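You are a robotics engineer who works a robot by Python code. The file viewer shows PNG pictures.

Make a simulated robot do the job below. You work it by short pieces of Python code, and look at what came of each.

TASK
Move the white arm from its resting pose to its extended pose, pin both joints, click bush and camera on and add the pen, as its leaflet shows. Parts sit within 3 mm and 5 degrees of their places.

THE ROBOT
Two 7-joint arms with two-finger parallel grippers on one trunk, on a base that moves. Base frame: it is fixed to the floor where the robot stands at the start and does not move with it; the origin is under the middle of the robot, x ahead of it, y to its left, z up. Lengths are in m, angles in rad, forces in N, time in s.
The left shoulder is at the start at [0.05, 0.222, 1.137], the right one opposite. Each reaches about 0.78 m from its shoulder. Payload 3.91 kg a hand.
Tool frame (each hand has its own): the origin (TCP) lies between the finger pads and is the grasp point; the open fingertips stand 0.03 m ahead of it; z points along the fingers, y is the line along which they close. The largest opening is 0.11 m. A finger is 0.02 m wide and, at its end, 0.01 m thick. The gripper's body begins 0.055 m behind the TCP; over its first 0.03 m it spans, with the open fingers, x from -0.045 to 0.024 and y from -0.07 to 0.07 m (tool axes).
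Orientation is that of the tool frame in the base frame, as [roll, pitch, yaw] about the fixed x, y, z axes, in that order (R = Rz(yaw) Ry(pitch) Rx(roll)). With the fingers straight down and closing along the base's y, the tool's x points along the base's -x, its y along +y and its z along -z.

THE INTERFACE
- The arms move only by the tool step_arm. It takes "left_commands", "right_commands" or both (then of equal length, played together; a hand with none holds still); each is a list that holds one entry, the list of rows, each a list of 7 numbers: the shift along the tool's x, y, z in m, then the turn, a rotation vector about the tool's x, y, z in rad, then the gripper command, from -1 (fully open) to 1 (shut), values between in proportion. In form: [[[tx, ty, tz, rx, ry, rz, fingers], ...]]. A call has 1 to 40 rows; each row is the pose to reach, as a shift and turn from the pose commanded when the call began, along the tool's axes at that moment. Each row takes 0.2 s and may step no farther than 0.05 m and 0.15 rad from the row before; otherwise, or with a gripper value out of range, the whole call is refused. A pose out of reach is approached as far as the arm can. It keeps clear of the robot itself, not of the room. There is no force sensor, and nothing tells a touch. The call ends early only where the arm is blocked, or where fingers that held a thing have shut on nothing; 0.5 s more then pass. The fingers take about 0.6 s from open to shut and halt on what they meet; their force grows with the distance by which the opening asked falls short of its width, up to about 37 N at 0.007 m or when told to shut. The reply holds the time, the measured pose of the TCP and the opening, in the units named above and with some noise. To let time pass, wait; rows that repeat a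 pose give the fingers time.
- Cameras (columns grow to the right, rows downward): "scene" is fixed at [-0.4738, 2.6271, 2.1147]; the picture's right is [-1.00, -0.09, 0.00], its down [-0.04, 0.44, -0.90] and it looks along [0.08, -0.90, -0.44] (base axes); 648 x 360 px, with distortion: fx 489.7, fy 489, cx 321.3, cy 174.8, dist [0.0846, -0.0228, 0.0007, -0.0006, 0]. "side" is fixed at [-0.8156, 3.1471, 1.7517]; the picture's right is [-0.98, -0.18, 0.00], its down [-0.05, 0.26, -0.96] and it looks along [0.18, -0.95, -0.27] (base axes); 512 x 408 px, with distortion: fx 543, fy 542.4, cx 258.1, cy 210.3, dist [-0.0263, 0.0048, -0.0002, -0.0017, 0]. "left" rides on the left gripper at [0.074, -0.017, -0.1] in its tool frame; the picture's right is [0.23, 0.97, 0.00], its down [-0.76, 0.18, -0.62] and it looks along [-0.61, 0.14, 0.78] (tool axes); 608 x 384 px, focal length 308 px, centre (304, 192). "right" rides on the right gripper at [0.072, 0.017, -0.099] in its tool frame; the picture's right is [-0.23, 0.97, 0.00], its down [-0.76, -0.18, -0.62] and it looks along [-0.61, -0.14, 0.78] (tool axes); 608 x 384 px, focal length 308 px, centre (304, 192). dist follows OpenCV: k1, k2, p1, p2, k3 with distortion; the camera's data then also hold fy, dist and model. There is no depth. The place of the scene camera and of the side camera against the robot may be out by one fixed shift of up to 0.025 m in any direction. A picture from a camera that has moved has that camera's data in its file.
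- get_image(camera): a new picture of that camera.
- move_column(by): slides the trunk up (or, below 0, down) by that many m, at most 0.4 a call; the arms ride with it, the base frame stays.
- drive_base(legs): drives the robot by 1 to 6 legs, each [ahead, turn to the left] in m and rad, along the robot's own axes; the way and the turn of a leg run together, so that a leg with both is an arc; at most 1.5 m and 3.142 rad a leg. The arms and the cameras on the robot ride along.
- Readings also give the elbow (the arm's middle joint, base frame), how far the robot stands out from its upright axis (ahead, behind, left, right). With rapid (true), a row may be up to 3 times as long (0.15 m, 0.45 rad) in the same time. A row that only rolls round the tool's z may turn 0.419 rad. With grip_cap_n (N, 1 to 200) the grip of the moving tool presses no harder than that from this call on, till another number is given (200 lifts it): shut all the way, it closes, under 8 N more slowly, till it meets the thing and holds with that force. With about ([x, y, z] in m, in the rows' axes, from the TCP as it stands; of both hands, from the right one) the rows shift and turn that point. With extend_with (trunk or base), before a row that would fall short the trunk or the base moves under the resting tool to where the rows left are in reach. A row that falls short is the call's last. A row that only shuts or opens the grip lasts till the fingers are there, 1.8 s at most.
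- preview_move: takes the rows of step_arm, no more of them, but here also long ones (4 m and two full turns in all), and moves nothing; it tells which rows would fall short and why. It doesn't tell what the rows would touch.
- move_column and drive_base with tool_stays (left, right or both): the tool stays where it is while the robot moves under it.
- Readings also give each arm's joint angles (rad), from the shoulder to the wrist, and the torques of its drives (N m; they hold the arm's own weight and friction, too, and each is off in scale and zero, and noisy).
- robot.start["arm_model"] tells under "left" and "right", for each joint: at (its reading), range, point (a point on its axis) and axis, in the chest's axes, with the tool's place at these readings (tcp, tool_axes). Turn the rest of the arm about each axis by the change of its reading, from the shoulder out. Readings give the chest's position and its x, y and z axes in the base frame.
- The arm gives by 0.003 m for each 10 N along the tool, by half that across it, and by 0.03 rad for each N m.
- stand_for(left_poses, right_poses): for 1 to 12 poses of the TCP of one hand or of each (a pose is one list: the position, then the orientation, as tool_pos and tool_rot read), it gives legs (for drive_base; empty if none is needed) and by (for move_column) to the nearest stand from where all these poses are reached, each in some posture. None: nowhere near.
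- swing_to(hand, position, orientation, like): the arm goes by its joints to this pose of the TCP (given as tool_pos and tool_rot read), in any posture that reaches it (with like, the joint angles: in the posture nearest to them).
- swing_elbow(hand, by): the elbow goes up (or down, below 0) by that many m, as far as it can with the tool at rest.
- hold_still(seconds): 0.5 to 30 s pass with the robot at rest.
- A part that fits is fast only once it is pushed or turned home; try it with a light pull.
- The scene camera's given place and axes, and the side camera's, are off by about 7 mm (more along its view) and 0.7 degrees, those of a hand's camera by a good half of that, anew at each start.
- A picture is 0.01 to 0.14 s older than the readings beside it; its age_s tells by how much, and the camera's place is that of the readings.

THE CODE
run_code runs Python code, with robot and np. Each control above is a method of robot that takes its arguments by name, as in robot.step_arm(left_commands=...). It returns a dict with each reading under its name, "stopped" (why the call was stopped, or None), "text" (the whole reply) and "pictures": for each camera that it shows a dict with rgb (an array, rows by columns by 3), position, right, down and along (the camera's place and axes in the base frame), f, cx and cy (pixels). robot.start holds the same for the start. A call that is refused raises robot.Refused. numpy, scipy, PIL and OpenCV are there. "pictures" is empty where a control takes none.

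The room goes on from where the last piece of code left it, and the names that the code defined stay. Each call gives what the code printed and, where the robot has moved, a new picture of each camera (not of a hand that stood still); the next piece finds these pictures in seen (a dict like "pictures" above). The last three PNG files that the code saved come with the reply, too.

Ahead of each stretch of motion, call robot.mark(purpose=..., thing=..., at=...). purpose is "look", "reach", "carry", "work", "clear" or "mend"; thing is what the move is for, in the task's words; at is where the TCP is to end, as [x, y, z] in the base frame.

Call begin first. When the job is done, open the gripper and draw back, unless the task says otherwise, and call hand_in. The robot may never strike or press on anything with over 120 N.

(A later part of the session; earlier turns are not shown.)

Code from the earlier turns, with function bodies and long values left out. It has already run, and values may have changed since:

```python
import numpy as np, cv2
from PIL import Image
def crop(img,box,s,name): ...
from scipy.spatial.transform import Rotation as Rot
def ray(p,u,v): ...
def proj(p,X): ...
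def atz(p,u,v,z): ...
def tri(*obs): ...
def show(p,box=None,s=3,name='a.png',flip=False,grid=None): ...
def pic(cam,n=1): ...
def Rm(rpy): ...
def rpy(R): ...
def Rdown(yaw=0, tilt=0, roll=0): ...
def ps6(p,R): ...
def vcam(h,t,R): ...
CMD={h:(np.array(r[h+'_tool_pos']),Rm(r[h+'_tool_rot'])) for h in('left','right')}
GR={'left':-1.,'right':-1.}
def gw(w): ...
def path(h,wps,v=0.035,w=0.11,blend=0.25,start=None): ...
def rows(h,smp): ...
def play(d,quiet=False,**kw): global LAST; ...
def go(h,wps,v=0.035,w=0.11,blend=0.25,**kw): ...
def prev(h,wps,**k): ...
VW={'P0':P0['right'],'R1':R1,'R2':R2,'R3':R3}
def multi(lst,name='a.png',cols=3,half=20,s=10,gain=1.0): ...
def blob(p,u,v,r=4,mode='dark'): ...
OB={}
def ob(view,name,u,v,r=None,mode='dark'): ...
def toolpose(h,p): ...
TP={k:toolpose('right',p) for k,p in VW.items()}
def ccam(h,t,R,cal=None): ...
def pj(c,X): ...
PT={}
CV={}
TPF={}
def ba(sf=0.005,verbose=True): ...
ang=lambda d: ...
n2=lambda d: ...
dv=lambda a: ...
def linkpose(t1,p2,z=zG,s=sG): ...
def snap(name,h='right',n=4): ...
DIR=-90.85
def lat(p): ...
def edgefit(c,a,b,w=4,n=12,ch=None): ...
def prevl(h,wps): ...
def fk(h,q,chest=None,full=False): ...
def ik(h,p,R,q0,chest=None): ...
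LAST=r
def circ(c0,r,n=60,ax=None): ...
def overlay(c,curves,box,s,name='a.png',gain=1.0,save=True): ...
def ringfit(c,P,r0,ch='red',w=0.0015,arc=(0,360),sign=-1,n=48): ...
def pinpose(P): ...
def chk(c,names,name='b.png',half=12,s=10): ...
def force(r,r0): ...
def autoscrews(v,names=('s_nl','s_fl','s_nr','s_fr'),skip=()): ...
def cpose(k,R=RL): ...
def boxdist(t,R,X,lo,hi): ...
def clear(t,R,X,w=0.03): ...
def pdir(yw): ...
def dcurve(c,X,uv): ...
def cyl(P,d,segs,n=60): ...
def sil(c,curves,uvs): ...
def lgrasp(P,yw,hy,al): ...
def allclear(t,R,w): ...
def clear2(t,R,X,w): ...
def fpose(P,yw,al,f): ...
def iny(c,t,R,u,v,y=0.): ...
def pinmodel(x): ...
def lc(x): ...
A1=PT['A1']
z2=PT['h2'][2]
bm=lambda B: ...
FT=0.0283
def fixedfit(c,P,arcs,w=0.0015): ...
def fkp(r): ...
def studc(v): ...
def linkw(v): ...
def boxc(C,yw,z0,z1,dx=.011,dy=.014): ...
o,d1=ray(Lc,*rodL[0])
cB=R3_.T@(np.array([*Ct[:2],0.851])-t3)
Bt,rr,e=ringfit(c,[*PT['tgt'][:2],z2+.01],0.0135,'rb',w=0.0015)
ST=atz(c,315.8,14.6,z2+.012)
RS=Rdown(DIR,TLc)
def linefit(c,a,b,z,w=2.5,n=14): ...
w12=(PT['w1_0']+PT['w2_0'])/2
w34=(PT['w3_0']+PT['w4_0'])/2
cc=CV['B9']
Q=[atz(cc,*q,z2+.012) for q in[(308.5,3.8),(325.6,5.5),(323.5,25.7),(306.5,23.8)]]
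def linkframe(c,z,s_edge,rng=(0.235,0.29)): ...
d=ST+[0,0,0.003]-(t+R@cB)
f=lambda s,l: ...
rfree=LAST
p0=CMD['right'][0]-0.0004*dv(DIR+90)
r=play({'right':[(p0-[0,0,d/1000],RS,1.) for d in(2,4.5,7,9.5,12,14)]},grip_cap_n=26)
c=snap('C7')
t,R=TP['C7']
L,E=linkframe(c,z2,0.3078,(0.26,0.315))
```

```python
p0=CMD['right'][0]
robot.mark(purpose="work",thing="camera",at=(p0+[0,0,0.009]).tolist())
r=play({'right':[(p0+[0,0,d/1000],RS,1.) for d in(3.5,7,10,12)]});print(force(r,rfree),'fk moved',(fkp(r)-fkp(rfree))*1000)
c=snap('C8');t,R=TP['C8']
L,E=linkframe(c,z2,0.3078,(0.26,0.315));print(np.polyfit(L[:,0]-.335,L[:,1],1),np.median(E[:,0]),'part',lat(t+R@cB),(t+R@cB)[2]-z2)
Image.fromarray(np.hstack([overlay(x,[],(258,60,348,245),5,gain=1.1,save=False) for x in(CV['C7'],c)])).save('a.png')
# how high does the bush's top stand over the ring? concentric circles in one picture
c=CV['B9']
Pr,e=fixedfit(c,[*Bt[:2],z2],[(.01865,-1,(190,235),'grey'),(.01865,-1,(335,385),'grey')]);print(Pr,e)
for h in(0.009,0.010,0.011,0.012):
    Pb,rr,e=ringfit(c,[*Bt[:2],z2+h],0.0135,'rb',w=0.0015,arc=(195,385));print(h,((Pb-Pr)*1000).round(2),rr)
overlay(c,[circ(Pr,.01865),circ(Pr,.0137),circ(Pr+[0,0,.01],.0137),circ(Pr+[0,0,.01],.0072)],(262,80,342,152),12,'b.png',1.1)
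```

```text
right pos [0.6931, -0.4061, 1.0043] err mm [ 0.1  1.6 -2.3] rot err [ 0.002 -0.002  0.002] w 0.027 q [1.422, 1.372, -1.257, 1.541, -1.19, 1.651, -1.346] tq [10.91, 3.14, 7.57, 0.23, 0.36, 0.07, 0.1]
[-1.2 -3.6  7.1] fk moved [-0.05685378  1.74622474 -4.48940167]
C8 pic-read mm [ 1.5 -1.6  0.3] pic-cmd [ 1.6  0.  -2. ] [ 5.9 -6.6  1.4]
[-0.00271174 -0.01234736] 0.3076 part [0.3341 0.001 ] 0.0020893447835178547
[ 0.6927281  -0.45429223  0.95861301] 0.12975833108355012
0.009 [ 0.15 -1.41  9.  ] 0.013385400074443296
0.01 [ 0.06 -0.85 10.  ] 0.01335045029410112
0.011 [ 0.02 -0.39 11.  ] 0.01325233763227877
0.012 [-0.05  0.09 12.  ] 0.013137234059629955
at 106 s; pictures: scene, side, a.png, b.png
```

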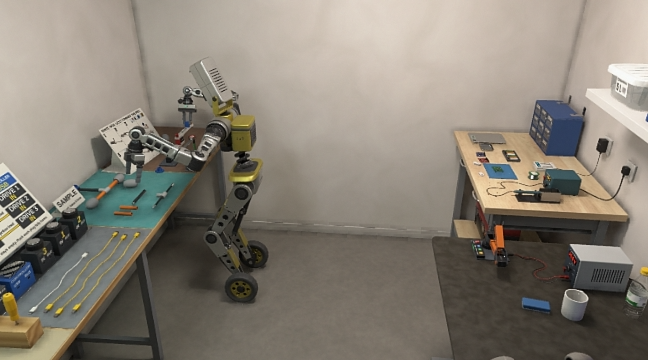

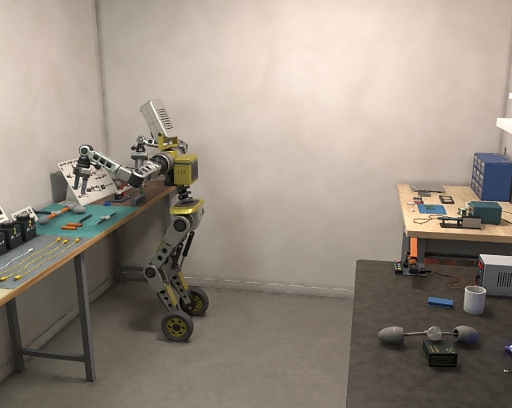

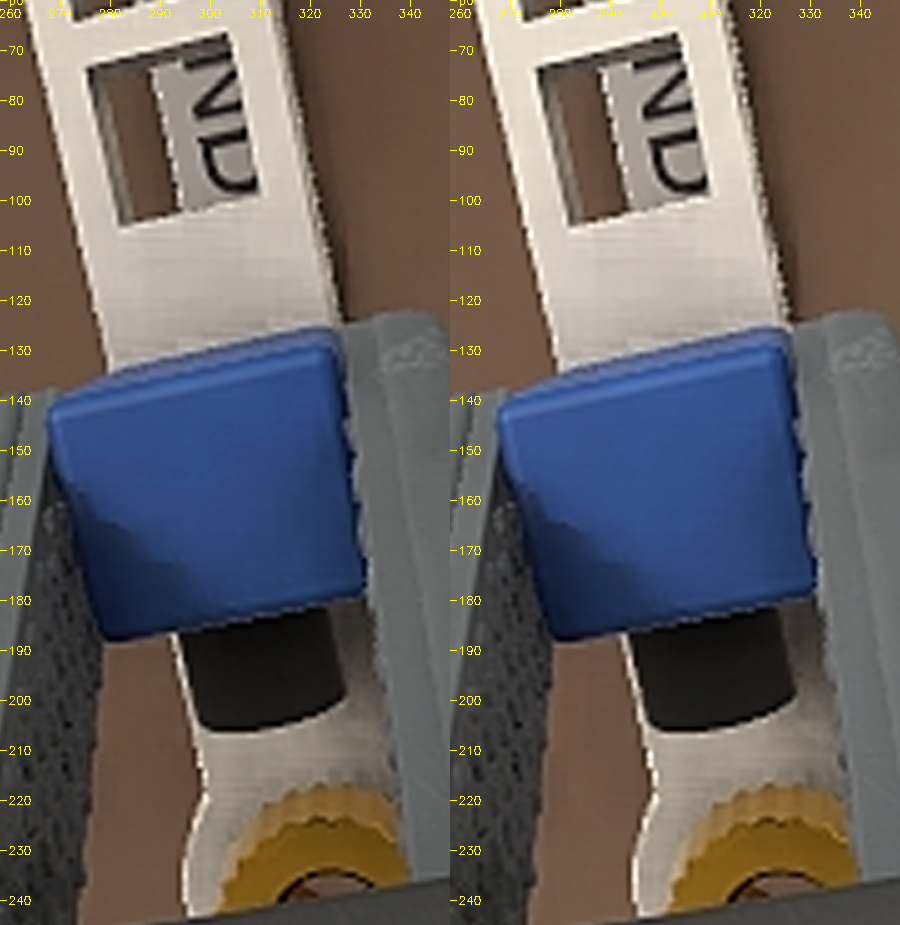

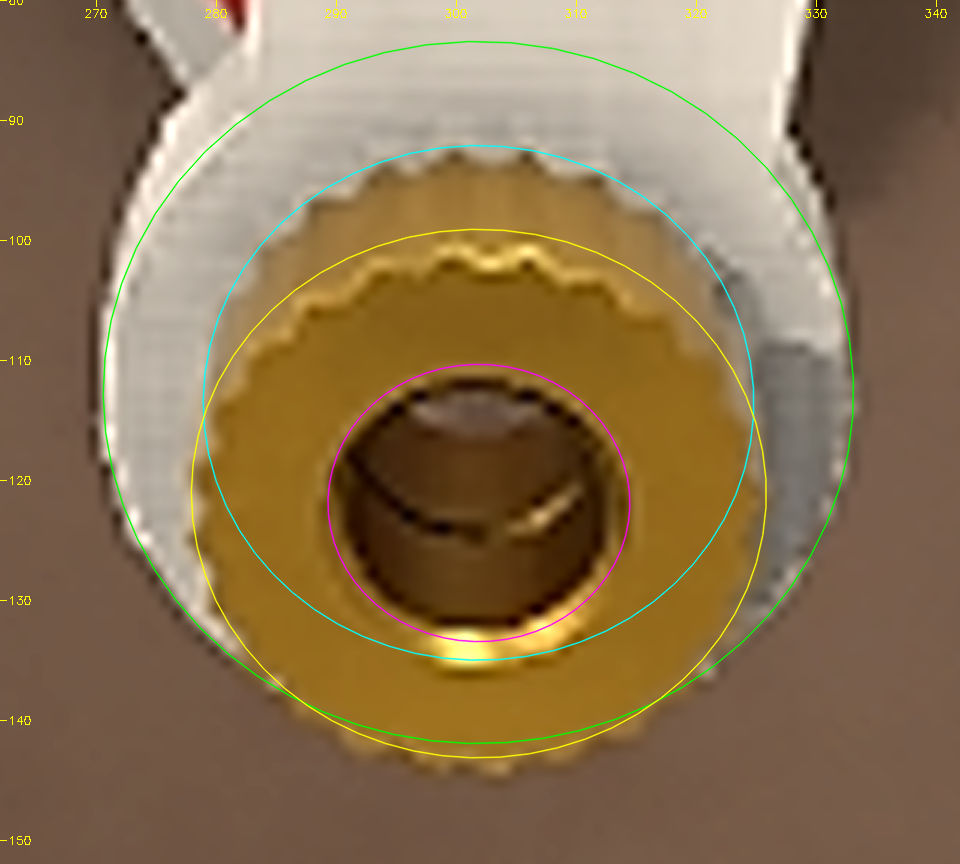

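```python
PH=PT['rhB']+(PT['rhB']-PT['rhA']);print('pen hole',PH,'top',PT['pen'])
print(ringfit(CV['H3'],PH,0.0065,'grey',sign=1,arc=(-20,130)))
RN=Rdown(DIR,4)
gp=np.array([PH[0],PT['pen'][1]+0.0004,PT['pen'][2]-0.013])-0.0153*RN[:,2];print(gp)
p0=CMD['right'][0]-[0,0,0.0028];g=gw(0.044);a=p0+[0,-0.003,0.035]
GR['right']=g
sm=path('right',[((0.665,-0.31,1.075),Rdown(DIR,-14),g),((0.565,-0.11,1.07),Rdown(DIR,3),gw(0.04)),(gp+[0,0,0.045],RN,gw(0.038))],start=(a,RS))
pr=robot.preview_move(right_commands=[rows('right',[(a,RS,g)]+sm+[(gp,RN,g),(gp+[0,0,.06],RN,g),(gp+[0.03,-0.05,.14],RN,g),(np.array([0.6925,-0.454,1.15]),RN,g),(np.array([0.6925,-0.454,1.01]),RN,g)])]);print(pr['text'])
if 'every row' in pr['text']:
    robot.mark(purpose="clear",thing="camera",at=a.tolist())
    r=play({'right':[(p0,RS,1.),(p0,RS,g),(p0+(a-p0)*.17,RS,g),(p0+(a-p0)*.55,RS,g),(a,RS,g)]})
    c0=snap('C9')
    robot.mark(purpose="reach",thing="pen",at=gp.tolist())
    r=play({'right':sm})
    c=snap('N1')
    overlay(c,[circ(PT['pen'],.005),circ(PH,.0065)],(255,50,355,180),7,'a.png',1.5)
    overlay(c0,[],(250,60,370,245),5,'b.png',1.1)
```

```text
pen hole [ 0.54877734 -0.07779809  0.88748598] top [ 0.54449445 -0.08171569  0.99620646]
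(array([ 0.54931886, -0.07914613,  0.88748598]), np.float64(0.006536103240583916), 0.3663445483768307)
[ 0.54879317 -0.08024854  0.99846919]
every row is in reach
right pos [0.6926, -0.4109, 1.0393] err mm [-0.4 -0.2  0.5] rot err [0.003 0.004 0.001] w 0.044 q [1.504, 1.351, -1.244, 1.503, -1.182, 1.749, -1.318] tq [8.81, 0.34, 5.87, 0.68, 0.39, -0.08, -0.05]
C9 pic-read mm [ 1.1  1.  -1. ] pic-cmd [ 0.7  0.8 -0.5] [3.4 4.3 0. ]
right pos [0.5495, -0.0807, 1.045] err mm [ 0.7 -0.5  1.5] rot err [ 0.001 -0.    -0.005] w 0.0379 q [1.827, 0.515, -1.421, 2.262, -1.206, 1.703, 0.225] tq [9.01, 0.55, 4.34, -0.97, -0.02, -0.08, -0.08]
N1 pic-read mm [ 0.6 -0.6 -2. ] pic-cmd [ 1.3 -1.1 -0.5] [ 2.7 -1.3 -4.7]
at 110 s; pictures: scene, right, side, a.png, b.png
```

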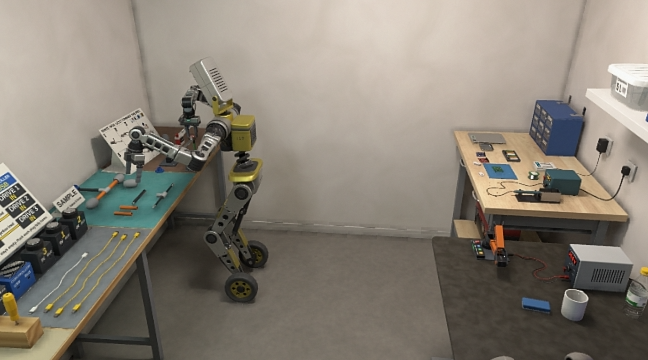

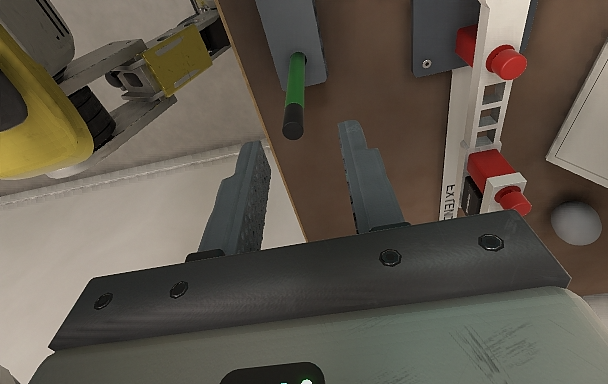

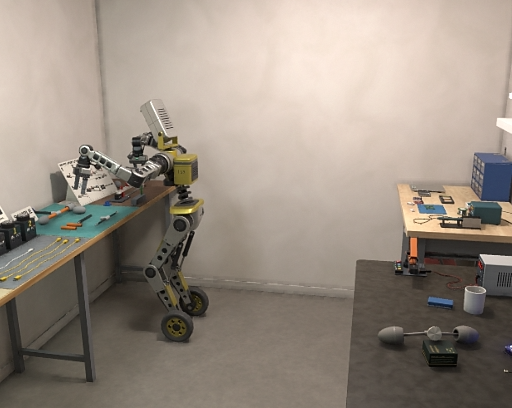

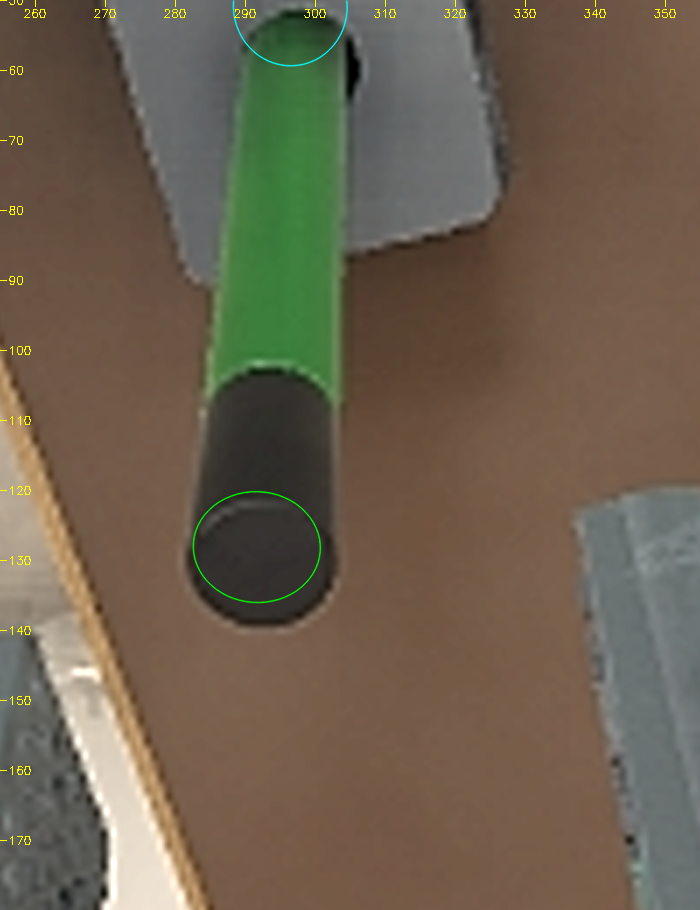

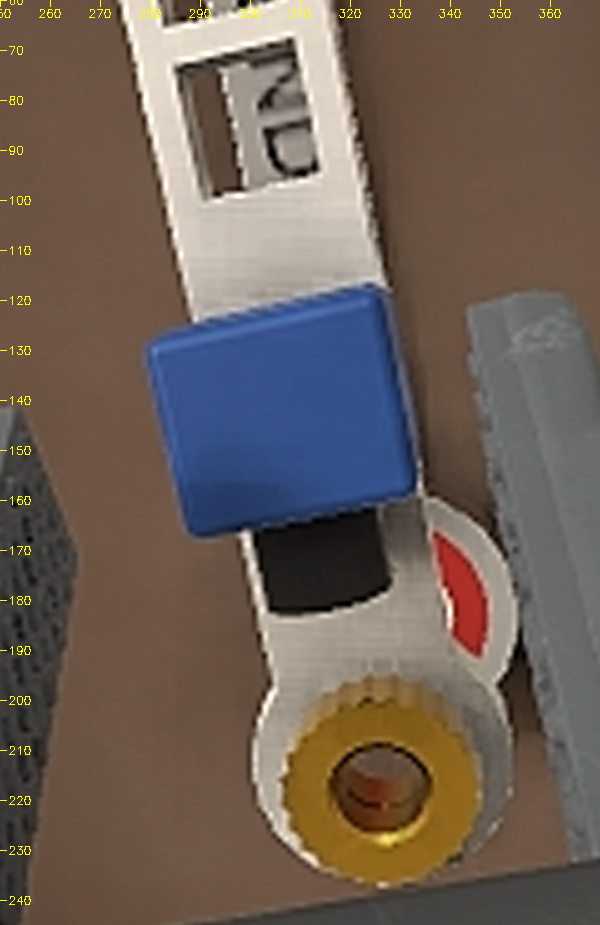

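```python
c=CV['N1']
ob('N1','pen',292.5,130.4);ob('N1','s_nr',427,64,3);ob('N1','BR',544.5,156.5)
ob('N1','penhole',298,59.5);ob('H3','penhole',319.3,184.3);ob('PA3','penhole',158.8,115);ob('H1','penhole',312,132)
multi([(VW[k[0]],*v) for k,v in OB.items() if k[0]=='N1' or k[1]=='penhole'],'b.png',4,15,8,1.4)
ba(verbose=False);c=CV['N1'];A1=PT['A1'];z2=PT['h2'][2]
print('OFF',TPF['N1'][0]-CMD['right'][0],'pen',PT['pen'],'hole',PT['penhole'])
pm=lambda H:[circ(H,.0103),circ(H+[0,0,.0185],.009)]
Image.fromarray(np.hstack([overlay(c,pm(PT['h1']),(478,35,538,90),9,save=False),overlay(c,pm(PT['h2']),(482,170,542,225),9,save=False)])).save('a.png')
c=CV['C9']
Bt,rr,e=ringfit(c,atz(c,326.2,218.5,z2+.011),0.0133,'rb',w=0.0015,arc=(170,370));print('bush',Bt,lat(Bt),rr)
TG,e=fixedfit(c,PT['tgt'],[(.0256,-1,(-35,60),'grey')]);print('tgt',lat(TG))
print('bore',ringfit(c,Bt,0.0066,'grey',sign=1,arc=(20,160),w=.001))
```

```text
cost 67.9 n 228 cal [ 7.   2.2 -7.2 -6.3  0.8  7.2 -1.  -0.3 -1.8] sd [0.4 0.2 0.7 1.5 1.2 1.2 2.  0.2 0.7]
  res H1 pinB [-0.1  1.1]
  res N1 BR [0.2 1.5]
OFF [0.00090852 0.00067731 0.00089697] pen [ 0.54451495 -0.08190156  0.99625358] hole [ 0.54864882 -0.08253422  0.88937157]
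bush [ 0.69280527 -0.4538991   0.96955656] [0.3894 0.0004] 0.013279369065304832
tgt [ 0.3894 -0.0007]
bore (array([ 0.69271195, -0.45351051,  0.96955656]), np.float64(0.007035181039366807), 0.0499680439753538)
at 110 s; pictures: b.png, a.png
```

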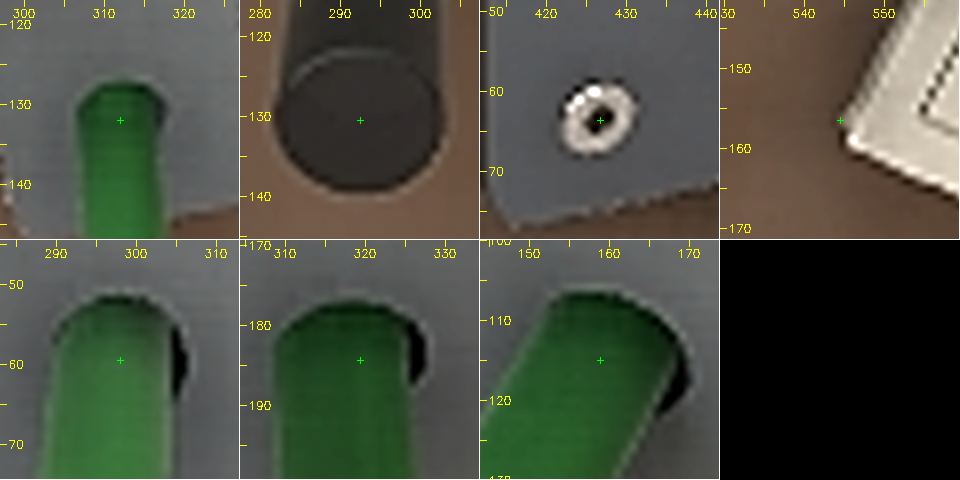

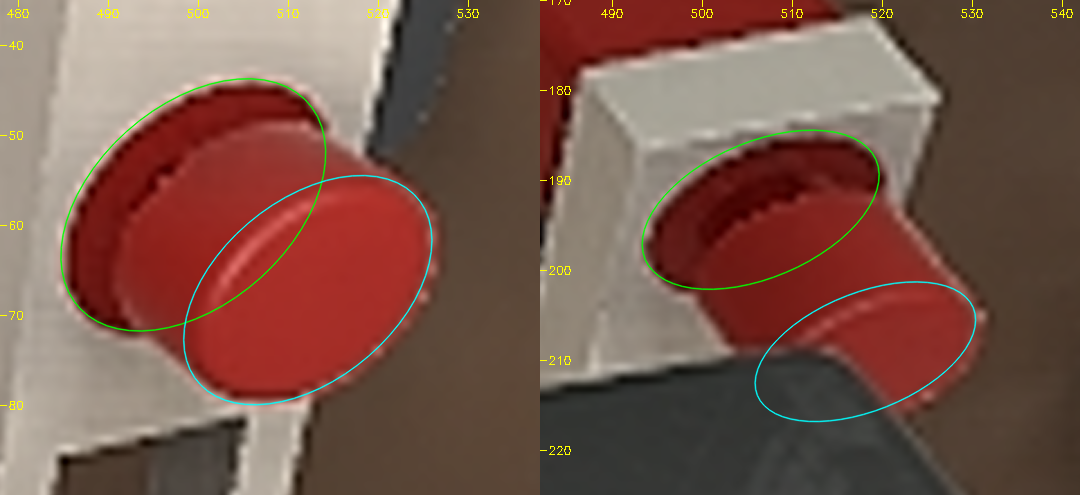

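```python
ob('N1','BR',544.8,158.8);ba(verbose=False);A1=PT['A1'];z2=PT['h2'][2]
OFF=TPF['N1'][0]-CMD['right'][0];print(OFF,PT['pen'],PT['penhole'])
gp=np.array([PT['penhole'][0]-0.0003,PT['pen'][1],PT['pen'][2]-0.013])-0.0153*RN[:,2]
g=gw(0.034);GR['right']=g
robot.mark(purpose="reach",thing="pen",at=gp.tolist())
sm=path('right',[(gp-OFF,RN,g)],v=0.016)+[(gp-OFF,RN,g),(gp-OFF,RN,1.)]
r=play({'right':sm},grip_cap_n=12)
rpen=r
c=snap('N2')
overlay(c,[circ(PT['penhole'],.0068),circ([gp[0],PT['pen'][1],PT['pen'][2]],.0057)],(260,65,350,215),6,'a.png',1.5)
```

```text
cost 60.3 n 228 cal [ 7.   2.2 -7.1 -6.3  0.7  7.1 -1.1 -0.3 -1.7] sd [0.4 0.2 0.7 1.5 1.2 1.2 2.  0.2 0.7]
  res H1 pinB [-0.1  1.1]
[0.00099233 0.00044369 0.00054905] [ 0.5445689  -0.08185667  0.99627356] [ 0.54864183 -0.08249435  0.88938975]
right pos [0.5471, -0.0812, 0.9981] err mm [-0.3  0.   0.1] rot err [ 0.002 -0.002 -0.002] w 0.0118 q [1.735, 0.52, -1.51, 2.318, -1.353, 1.644, 0.251] tq [9.76, 0.02, 4.44, -0.63, 0.06, 0.01, -0.05]
N2 pic-read mm [ 0.3  0.1 -1.1] pic-cmd [ 0.1  0.2 -1. ] [ 2.8 -1.5 -2.1]
at 113 s; pictures: scene, right, side, a.png
```

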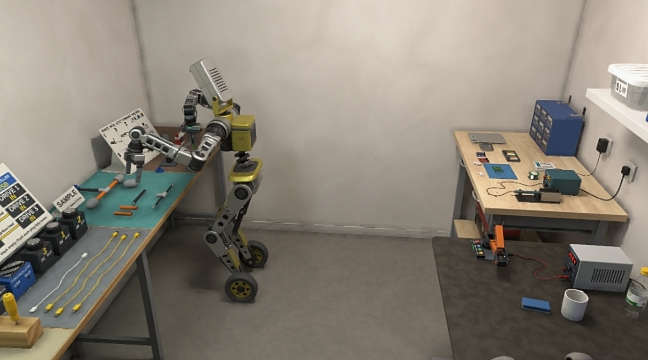

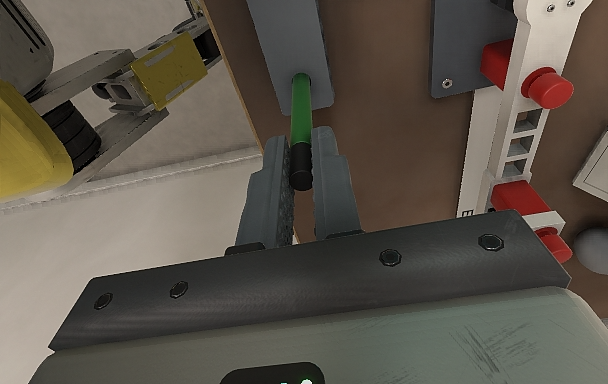

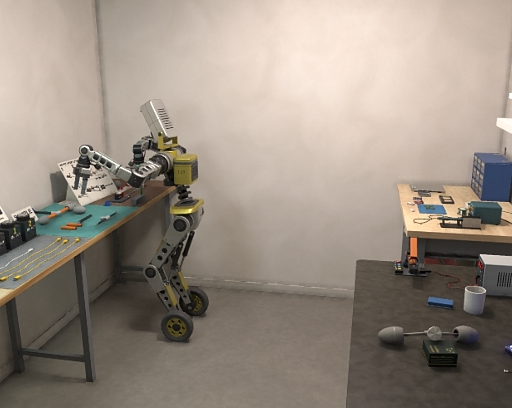

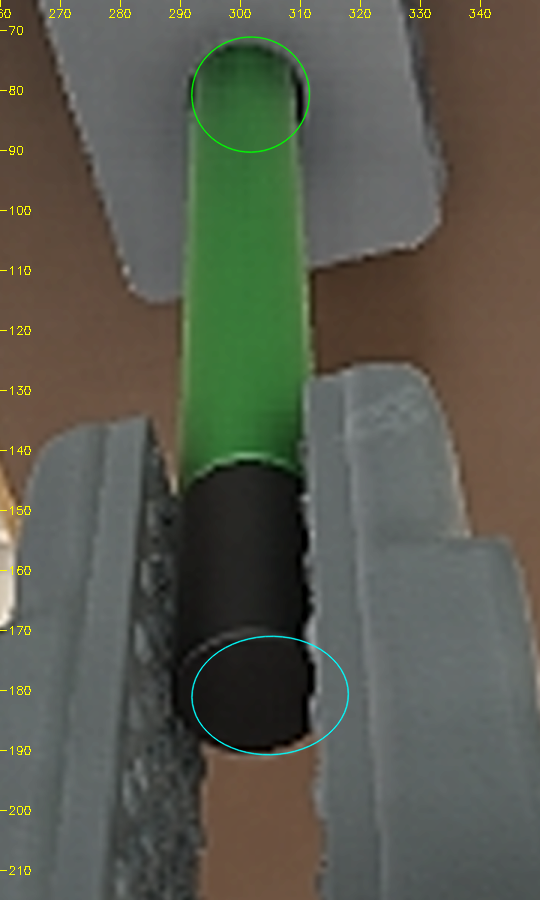

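```python
p0=CMD['right'][0]
hov=np.array([0.6925-0.026,-0.4535,1.134])
sm=[(p0+[0.0003,0,d],RN,1.) for d in(0.004,0.011,0.02,0.029,0.038,0.048,0.06)]
sm+=path('right',[((0.56,-0.13,1.125),RN,1.),((0.635,-0.42,1.145),RN,1.),(hov,RN,1.)],v=0.032,start=(sm[-1][0],RN))
pr=robot.preview_move(right_commands=[rows('right',sm)]);print(pr['text'])
if 'every row' in pr['text']:
    robot.mark(purpose="carry",thing="pen",at=[0.6925,-0.4535,1.014])
    r=play({'right':sm})
    c=snap('N3')
    overlay(c,[circ(Bt,.0133)],(270,25,370,200),6,'a.png',1.3)
    pd2=pic('side',8);q=pj(dict(pd2),Bt)
    show(pd2,(int(q[0])-30,int(q[1])-45,int(q[0])+40,int(q[1])+25),12,'b.png',grid=10)
```

```text
every row is in reach
right pos [0.6653, -0.4528, 1.1352] err mm [-1.2  0.7  1.2] rot err [-0.004 -0.001 -0.002] w 0.0117 q [2.473, 1.255, -2.066, 1.574, -1.381, 1.962, -1.281] tq [8.36, -7.76, 5.21, -0.45, 0.02, -0.03, 0.03]
N3 pic-read mm [ 2.1  1.1 -0.2] pic-cmd [0.9 1.8 1. ] [-2.2 -2.6 -2.6]
at 118 s; pictures: scene, right, side, a.png, b.png
```

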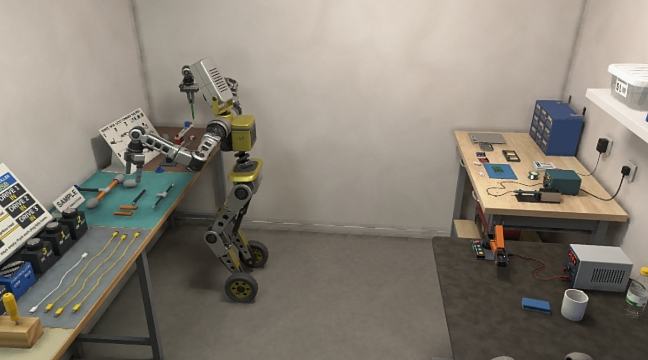

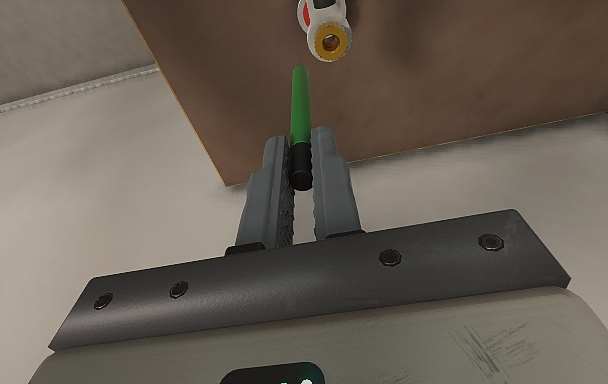

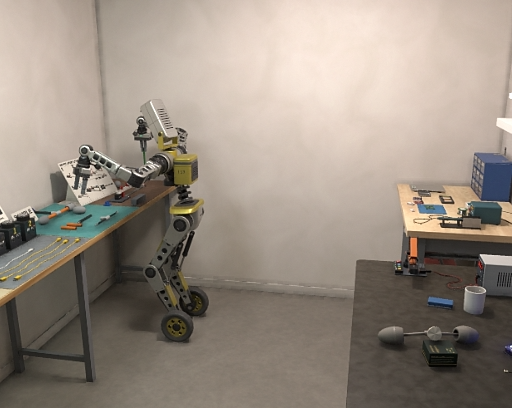

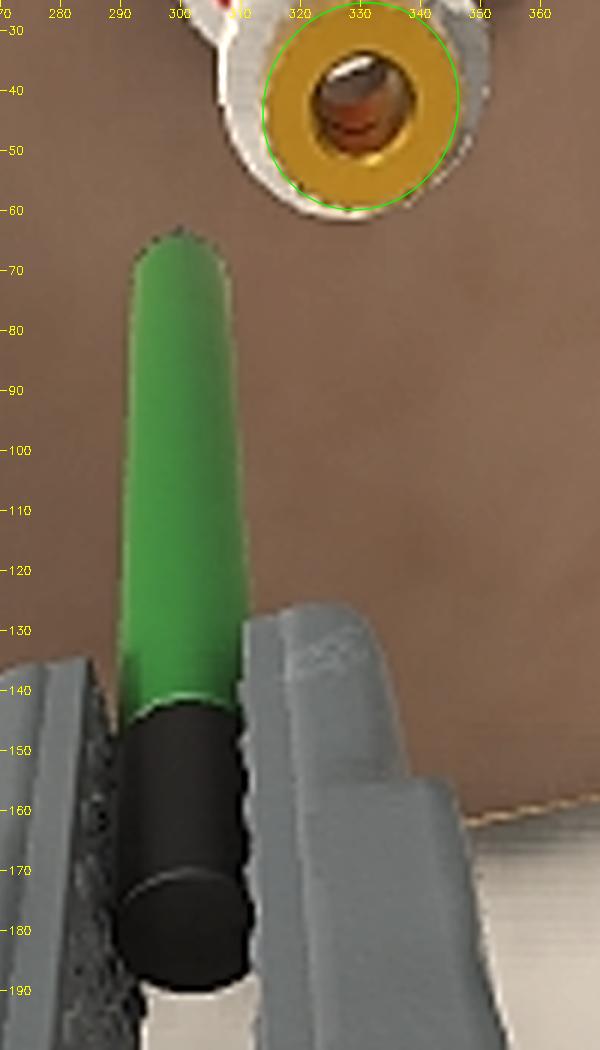

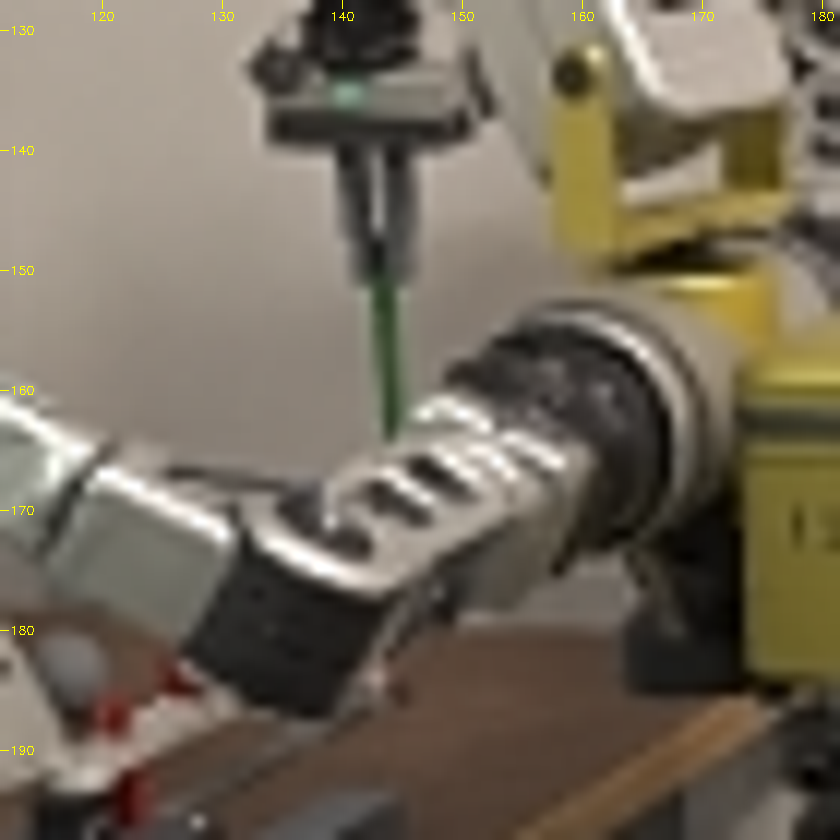

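```python
c2=CV['N2'];t2,R2_=TP['N2']
ph=atz(c2,300.9,81.2,0.8885);ph[0]=atz(c2,300.6,81.2,0.8885)[0]
pt_=atz(c2,301.8,179.8,PT['pen'][2]-0.0005)
nT=R2_.T@(pt_-t2);nD=R2_.T@(ph-pt_);nD/=np.linalg.norm(nD);print(nT,nD,R2_@nD)
c=CV['N3'];t,R=TP['N3']
Bt,rr,e=ringfit(c,Bt,0.0133,'rb',w=0.0015,arc=(170,370));print('bush',Bt,lat(Bt),rr,R@nD)
for L in(0.115,0.12,0.125,0.13,0.14,0.145):
    X=t+R@(nT+L*nD);print(L,X.round(4),pj(c,X).round(1),pj(c,circ(X,.006))[:,1].min().round(1))
ps2=pic('scene',10)
qf=proj(ps2,t+R@[0,0,FT])[0]-d1;print(qf,[ (L,(proj(ps2,t+R@(nT+L*nD))[0]-proj(ps2,t+R@[0,0,FT])[0]).round(1)) for L in(0.12,0.13,0.14,0.15)]) if False else None
```

```text
[ 0.00013291 -0.00016283  0.00176639] [0.05125779 0.00456532 0.99867502] [ 0.00582986 -0.01631614 -0.99984989]
bush [ 0.69311559 -0.45368284  0.96955656] [0.3892 0.0007] 0.013405751032782449 [ 0.00578463 -0.02182667 -0.99974503]
0.115 [ 0.6668 -0.4548  1.0183] [300.6  76.9] 68.5
0.12 [ 0.6669 -0.4549  1.0133] [300.5  74.3] 65.9
0.125 [ 0.6669 -0.455   1.0083] [300.5  71.7] 63.4
0.13 [ 0.6669 -0.4551  1.0033] [300.5  69.1] 61.0
0.14 [ 0.667  -0.4553  0.9933] [300.4  64.3] 56.4
0.145 [ 0.667  -0.4554  0.9883] [300.4  62.1] 54.2
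Traceback (most recent call last):
  File "code84", line 11, in <module>
    qf=proj(ps2,t+R@[0,0,FT])[0]-d1;print(qf,[ (L,(proj(ps2,t+R@(nT+L*nD))[0]-proj(ps2,t+R@[0,0,FT])[0]).round(1)) for L in(0.12,0.13,0.14,0.15)]) if False else None
       ~~~~~~~~~~~~~~~~~~~~~~~~~^~~
ValueError: operands could not be broadcast together with shapes (2,) (3,)
at 118 s; pictures: none, as the robot has not moved
```

```python
ps2=pic('scene',10);c=CV['N3'];t,R=TP['N3']
q0=proj(ps2,t+R@[0,0,FT])[0];print(q0,proj(ps2,Bt)[0]-q0,[(L,(proj(ps2,t+R@(nT+L*nD))[0]-q0).round(1)) for L in(0.12,0.13,0.14,0.15)])
show(ps2,(170,85,220,140),18,'a.png',grid=5)
```

```text
[192.85970867 102.93121026] [-1.48888321 19.3669523 ] [(0.12, array([ 1.6, 13.3])), (0.13, array([ 1.8, 14.7])), (0.14, array([ 2. , 16.1])), (0.15, array([ 2.1, 17.5]))]
at 118 s; pictures: a.png
```

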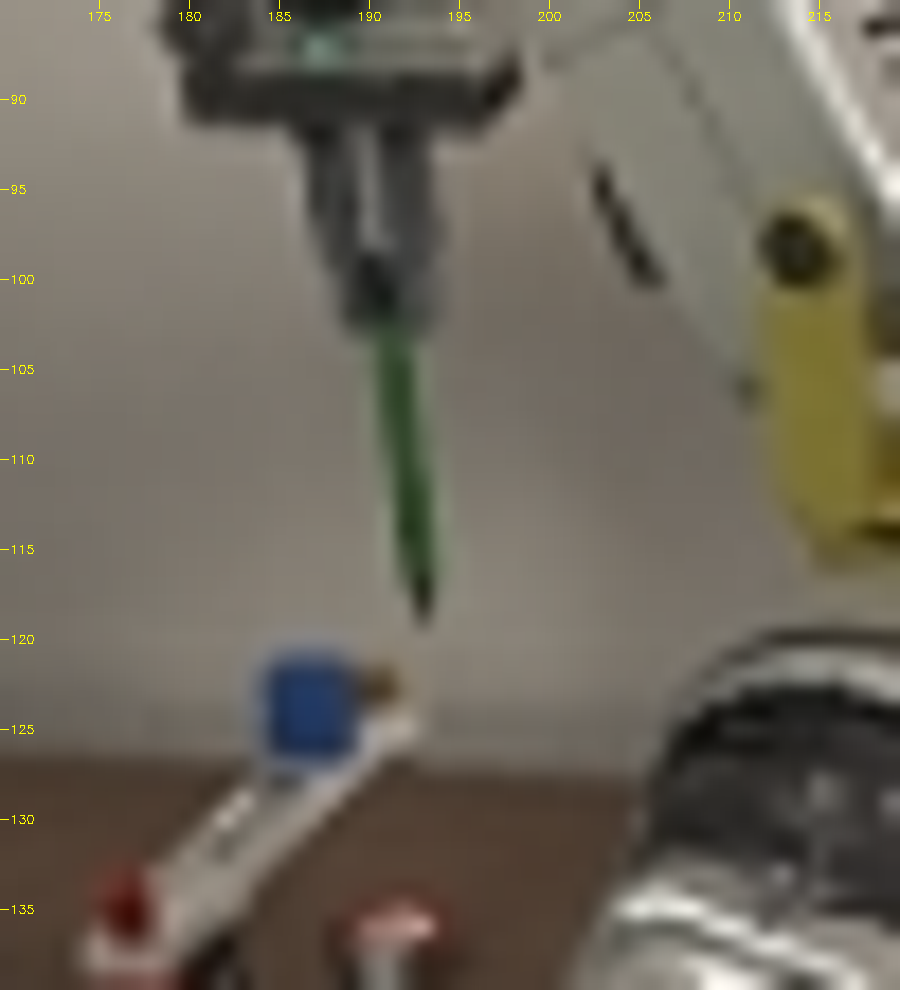

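```python
LP=0.141;nTip=nT+LP*nD
p0,R0=CMD['right'];dw=R@nD
dRn=Rot.from_rotvec(np.cross(dw,[0,0,-1.])).as_matrix();RN2=dRn@R0;print(dRn@dw)
tipc=p0+R0@nTip+(Bt-(t+R@nTip))
pB=tipc-RN2@nTip      # command at which the tip is at the bush's top
robot.mark(purpose="carry",thing="pen",at=(pB-[0,0,0.1008]).tolist())
rfree=LAST
r=go('right',[(pB+[0,0,0.012],RN2,1.),(pB-[0,0,0.008],RN2,1.)],v=0.011);print(force(r,rfree))
c=snap('N4');t,R=TP['N4']
Bn,e=fixedfit(c,Bt,[(.0133,1,(110,250),'blue'),(.0133,1,(-70,60),'blue')],w=0.002)
sh=t+R@(nT+0.124*nD);print(Bn,e,'shoulder-bush',((sh-Bn)*1000).round(1),R@nD)
Image.fromarray(np.hstack([overlay(c,cv,(272,30,330,100),10,gain=1.2,save=False) for cv in([circ(Bn,.0133),circ(Bn,.007),circ(sh,.006)],[])])).save('a.png')
```

```text
[ 0.00000049 -0.00000186 -1.        ]
right pos [0.693, -0.4543, 1.1033] err mm [-0.4  0.7  0.1] rot err [ 0.001 -0.003 -0.002] w 0.0117 q [2.36, 1.218, -2.075, 1.503, -1.377, 1.848, -1.318] tq [8.29, -6.59, 5.0, -0.58, -0.03, -0.06, -0.05]
[ 0.1 -0.5 -0.9]
N4 pic-read mm [ 0.7 -0.5 -0.8] pic-cmd [ 0.3  0.2 -0.7] [ 4.5 -3.9 -0.5]
[ 0.69204809 -0.45415377  0.96955656] 0.2705965987786652 shoulder-bush [1.4 0.4 7.6] [ 0.00174085  0.00598267 -0.99998059]
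at 119 s; pictures: scene, right, side, a.png
```

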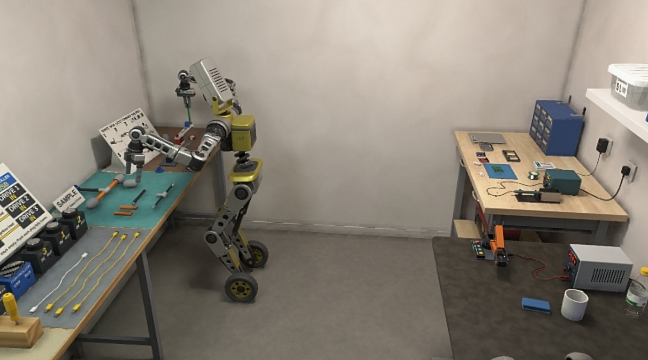

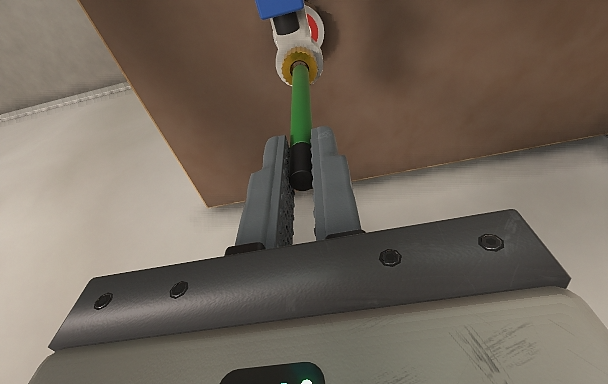

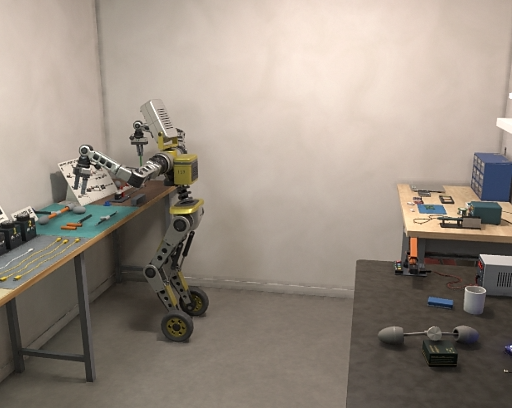

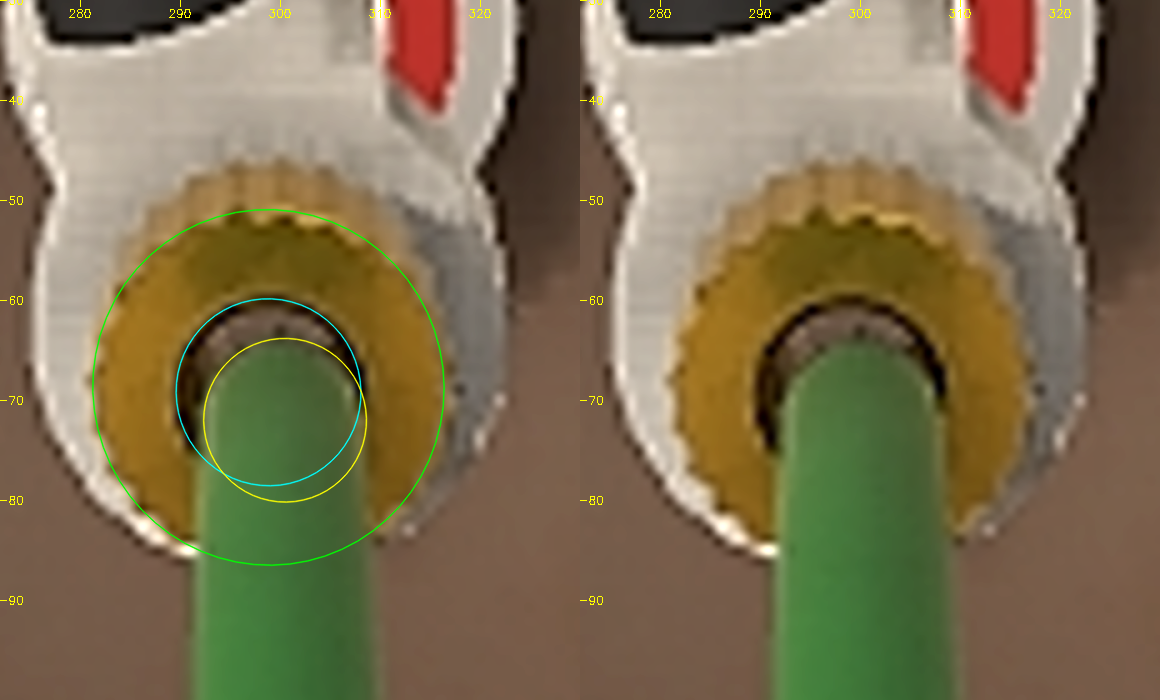

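```python
p0=CMD['right'][0]+[-0.0009,-0.0002,0];rfree=LAST
r=play({'right':[(p0-[0,0,d/1000],RN2,1.) for d in(2,5,9,13,18,24,30,35)]});print(force(r,rfree),(fkp(r)-fkp(rfree))*1000)
c=snap('N5');t,R=TP['N5']
print('tip',t+R@nTip,R@nD,'target',PT['tgt'])
Image.fromarray(np.hstack([overlay(x,[],(262,10,345,200),5,gain=1.2,save=False) for x in(CV['N4'],c)])).save('a.png')
```

```text
right pos [0.6926, -0.4538, 1.0693] err mm [0.1 1.4 1.1] rot err [ 0.001 -0.001 -0.002] w 0.0117 q [2.306, 1.265, -2.087, 1.567, -1.41, 1.778, -1.299] tq [8.06, -6.06, 5.37, -0.53, -0.04, -0.08, -0.01]
[ 0.1 -0.   0.4] [ -1.35333421   0.15066253 -34.01402372]
N5 pic-read mm [ 0.4 -1.5 -2.6] pic-cmd [ 0.4 -0.1 -1.6] [ 3.2 -2.7 -1. ]
tip [ 0.69263224 -0.45373041  0.92521591] [ 0.00010866  0.0053596  -0.99998563] target [ 0.69240568 -0.4541628   0.86876927]
at 121 s; pictures: scene, right, side, a.png
```

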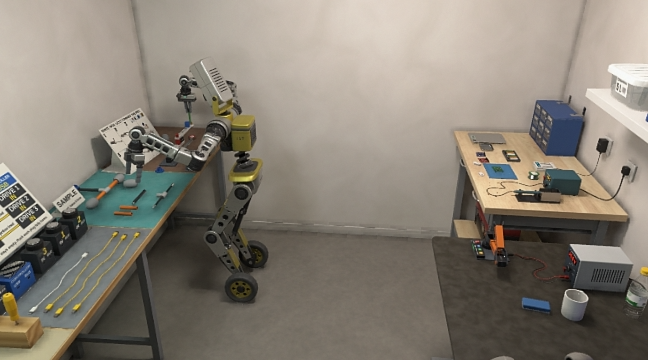

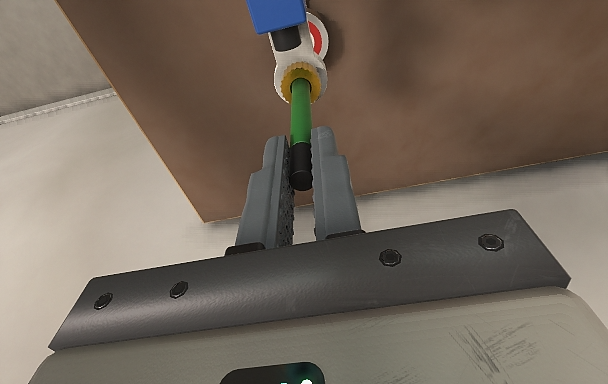

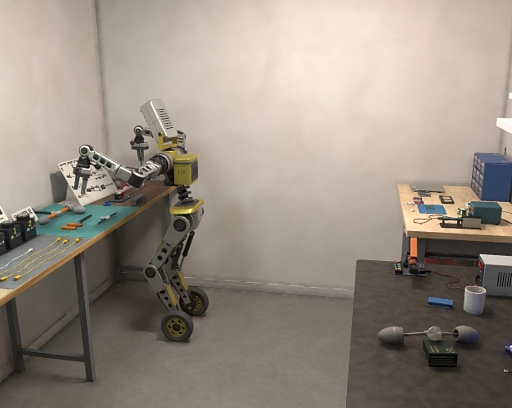

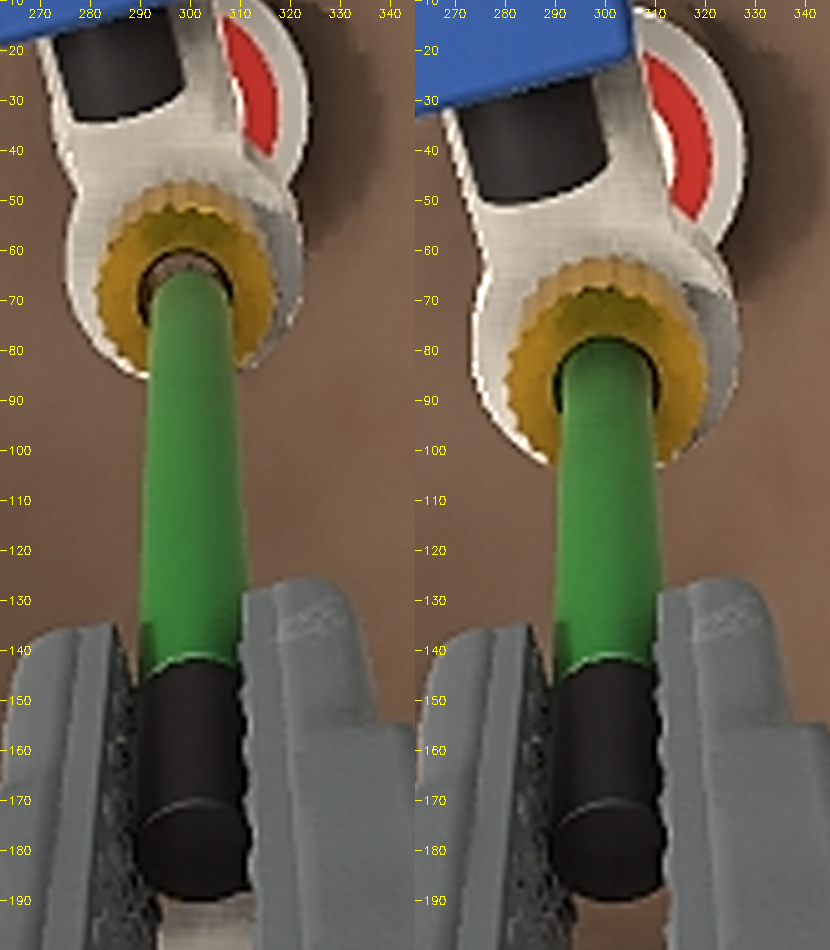

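```python
p0=CMD['right'][0];rfree=LAST
r=play({'right':[(p0-[0,0,d/1000],RN2,1.) for d in(5,13,22,31,39,46,51,54,56,57.5)]});print(force(r,rfree),(fkp(r)-fkp(rfree))*1000)
c=snap('N6');t,R=TP['N6']
TG,e=fixedfit(c,PT['tgt'],[(.0256,-1,(-40,50),'grey')])
print('tip',t+R@nTip,R@nD,'target',TG,e)
Image.fromarray(np.hstack([overlay(x,[],(252,10,355,200),5,gain=1.2,save=False) for x in(CV['N5'],c)])).save('a.png')
ps2=pic('scene',10);show(ps2,(170,105,215,150),18,'b.png',grid=5)
```

```text
right pos [0.6925, -0.4547, 1.0154] err mm [-0.   0.5  4.7] rot err [-0.001 -0.003 -0.002] w 0.0117 q [2.234, 1.304, -2.155, 1.627, -1.45, 1.639, -1.281] tq [5.52, -5.86, 3.92, 0.3, 0.03, -0.3, 0.02]
[ 1.   0.8 -6.1] [  1.17911049  -0.75175832 -52.49350816]
N6 pic-read mm [ 0.4 -0.1 -0.6] pic-cmd [0.4 0.4 4.1] [ 2.2 -5.8 -0.5]
tip [ 0.69291427 -0.45414917  0.87232465] [ 0.00266437  0.0038411  -0.99998907] target [ 0.69186625 -0.45513814  0.86876927] 0.07443253999395161
at 124 s; pictures: scene, right, side, a.png, b.png
```

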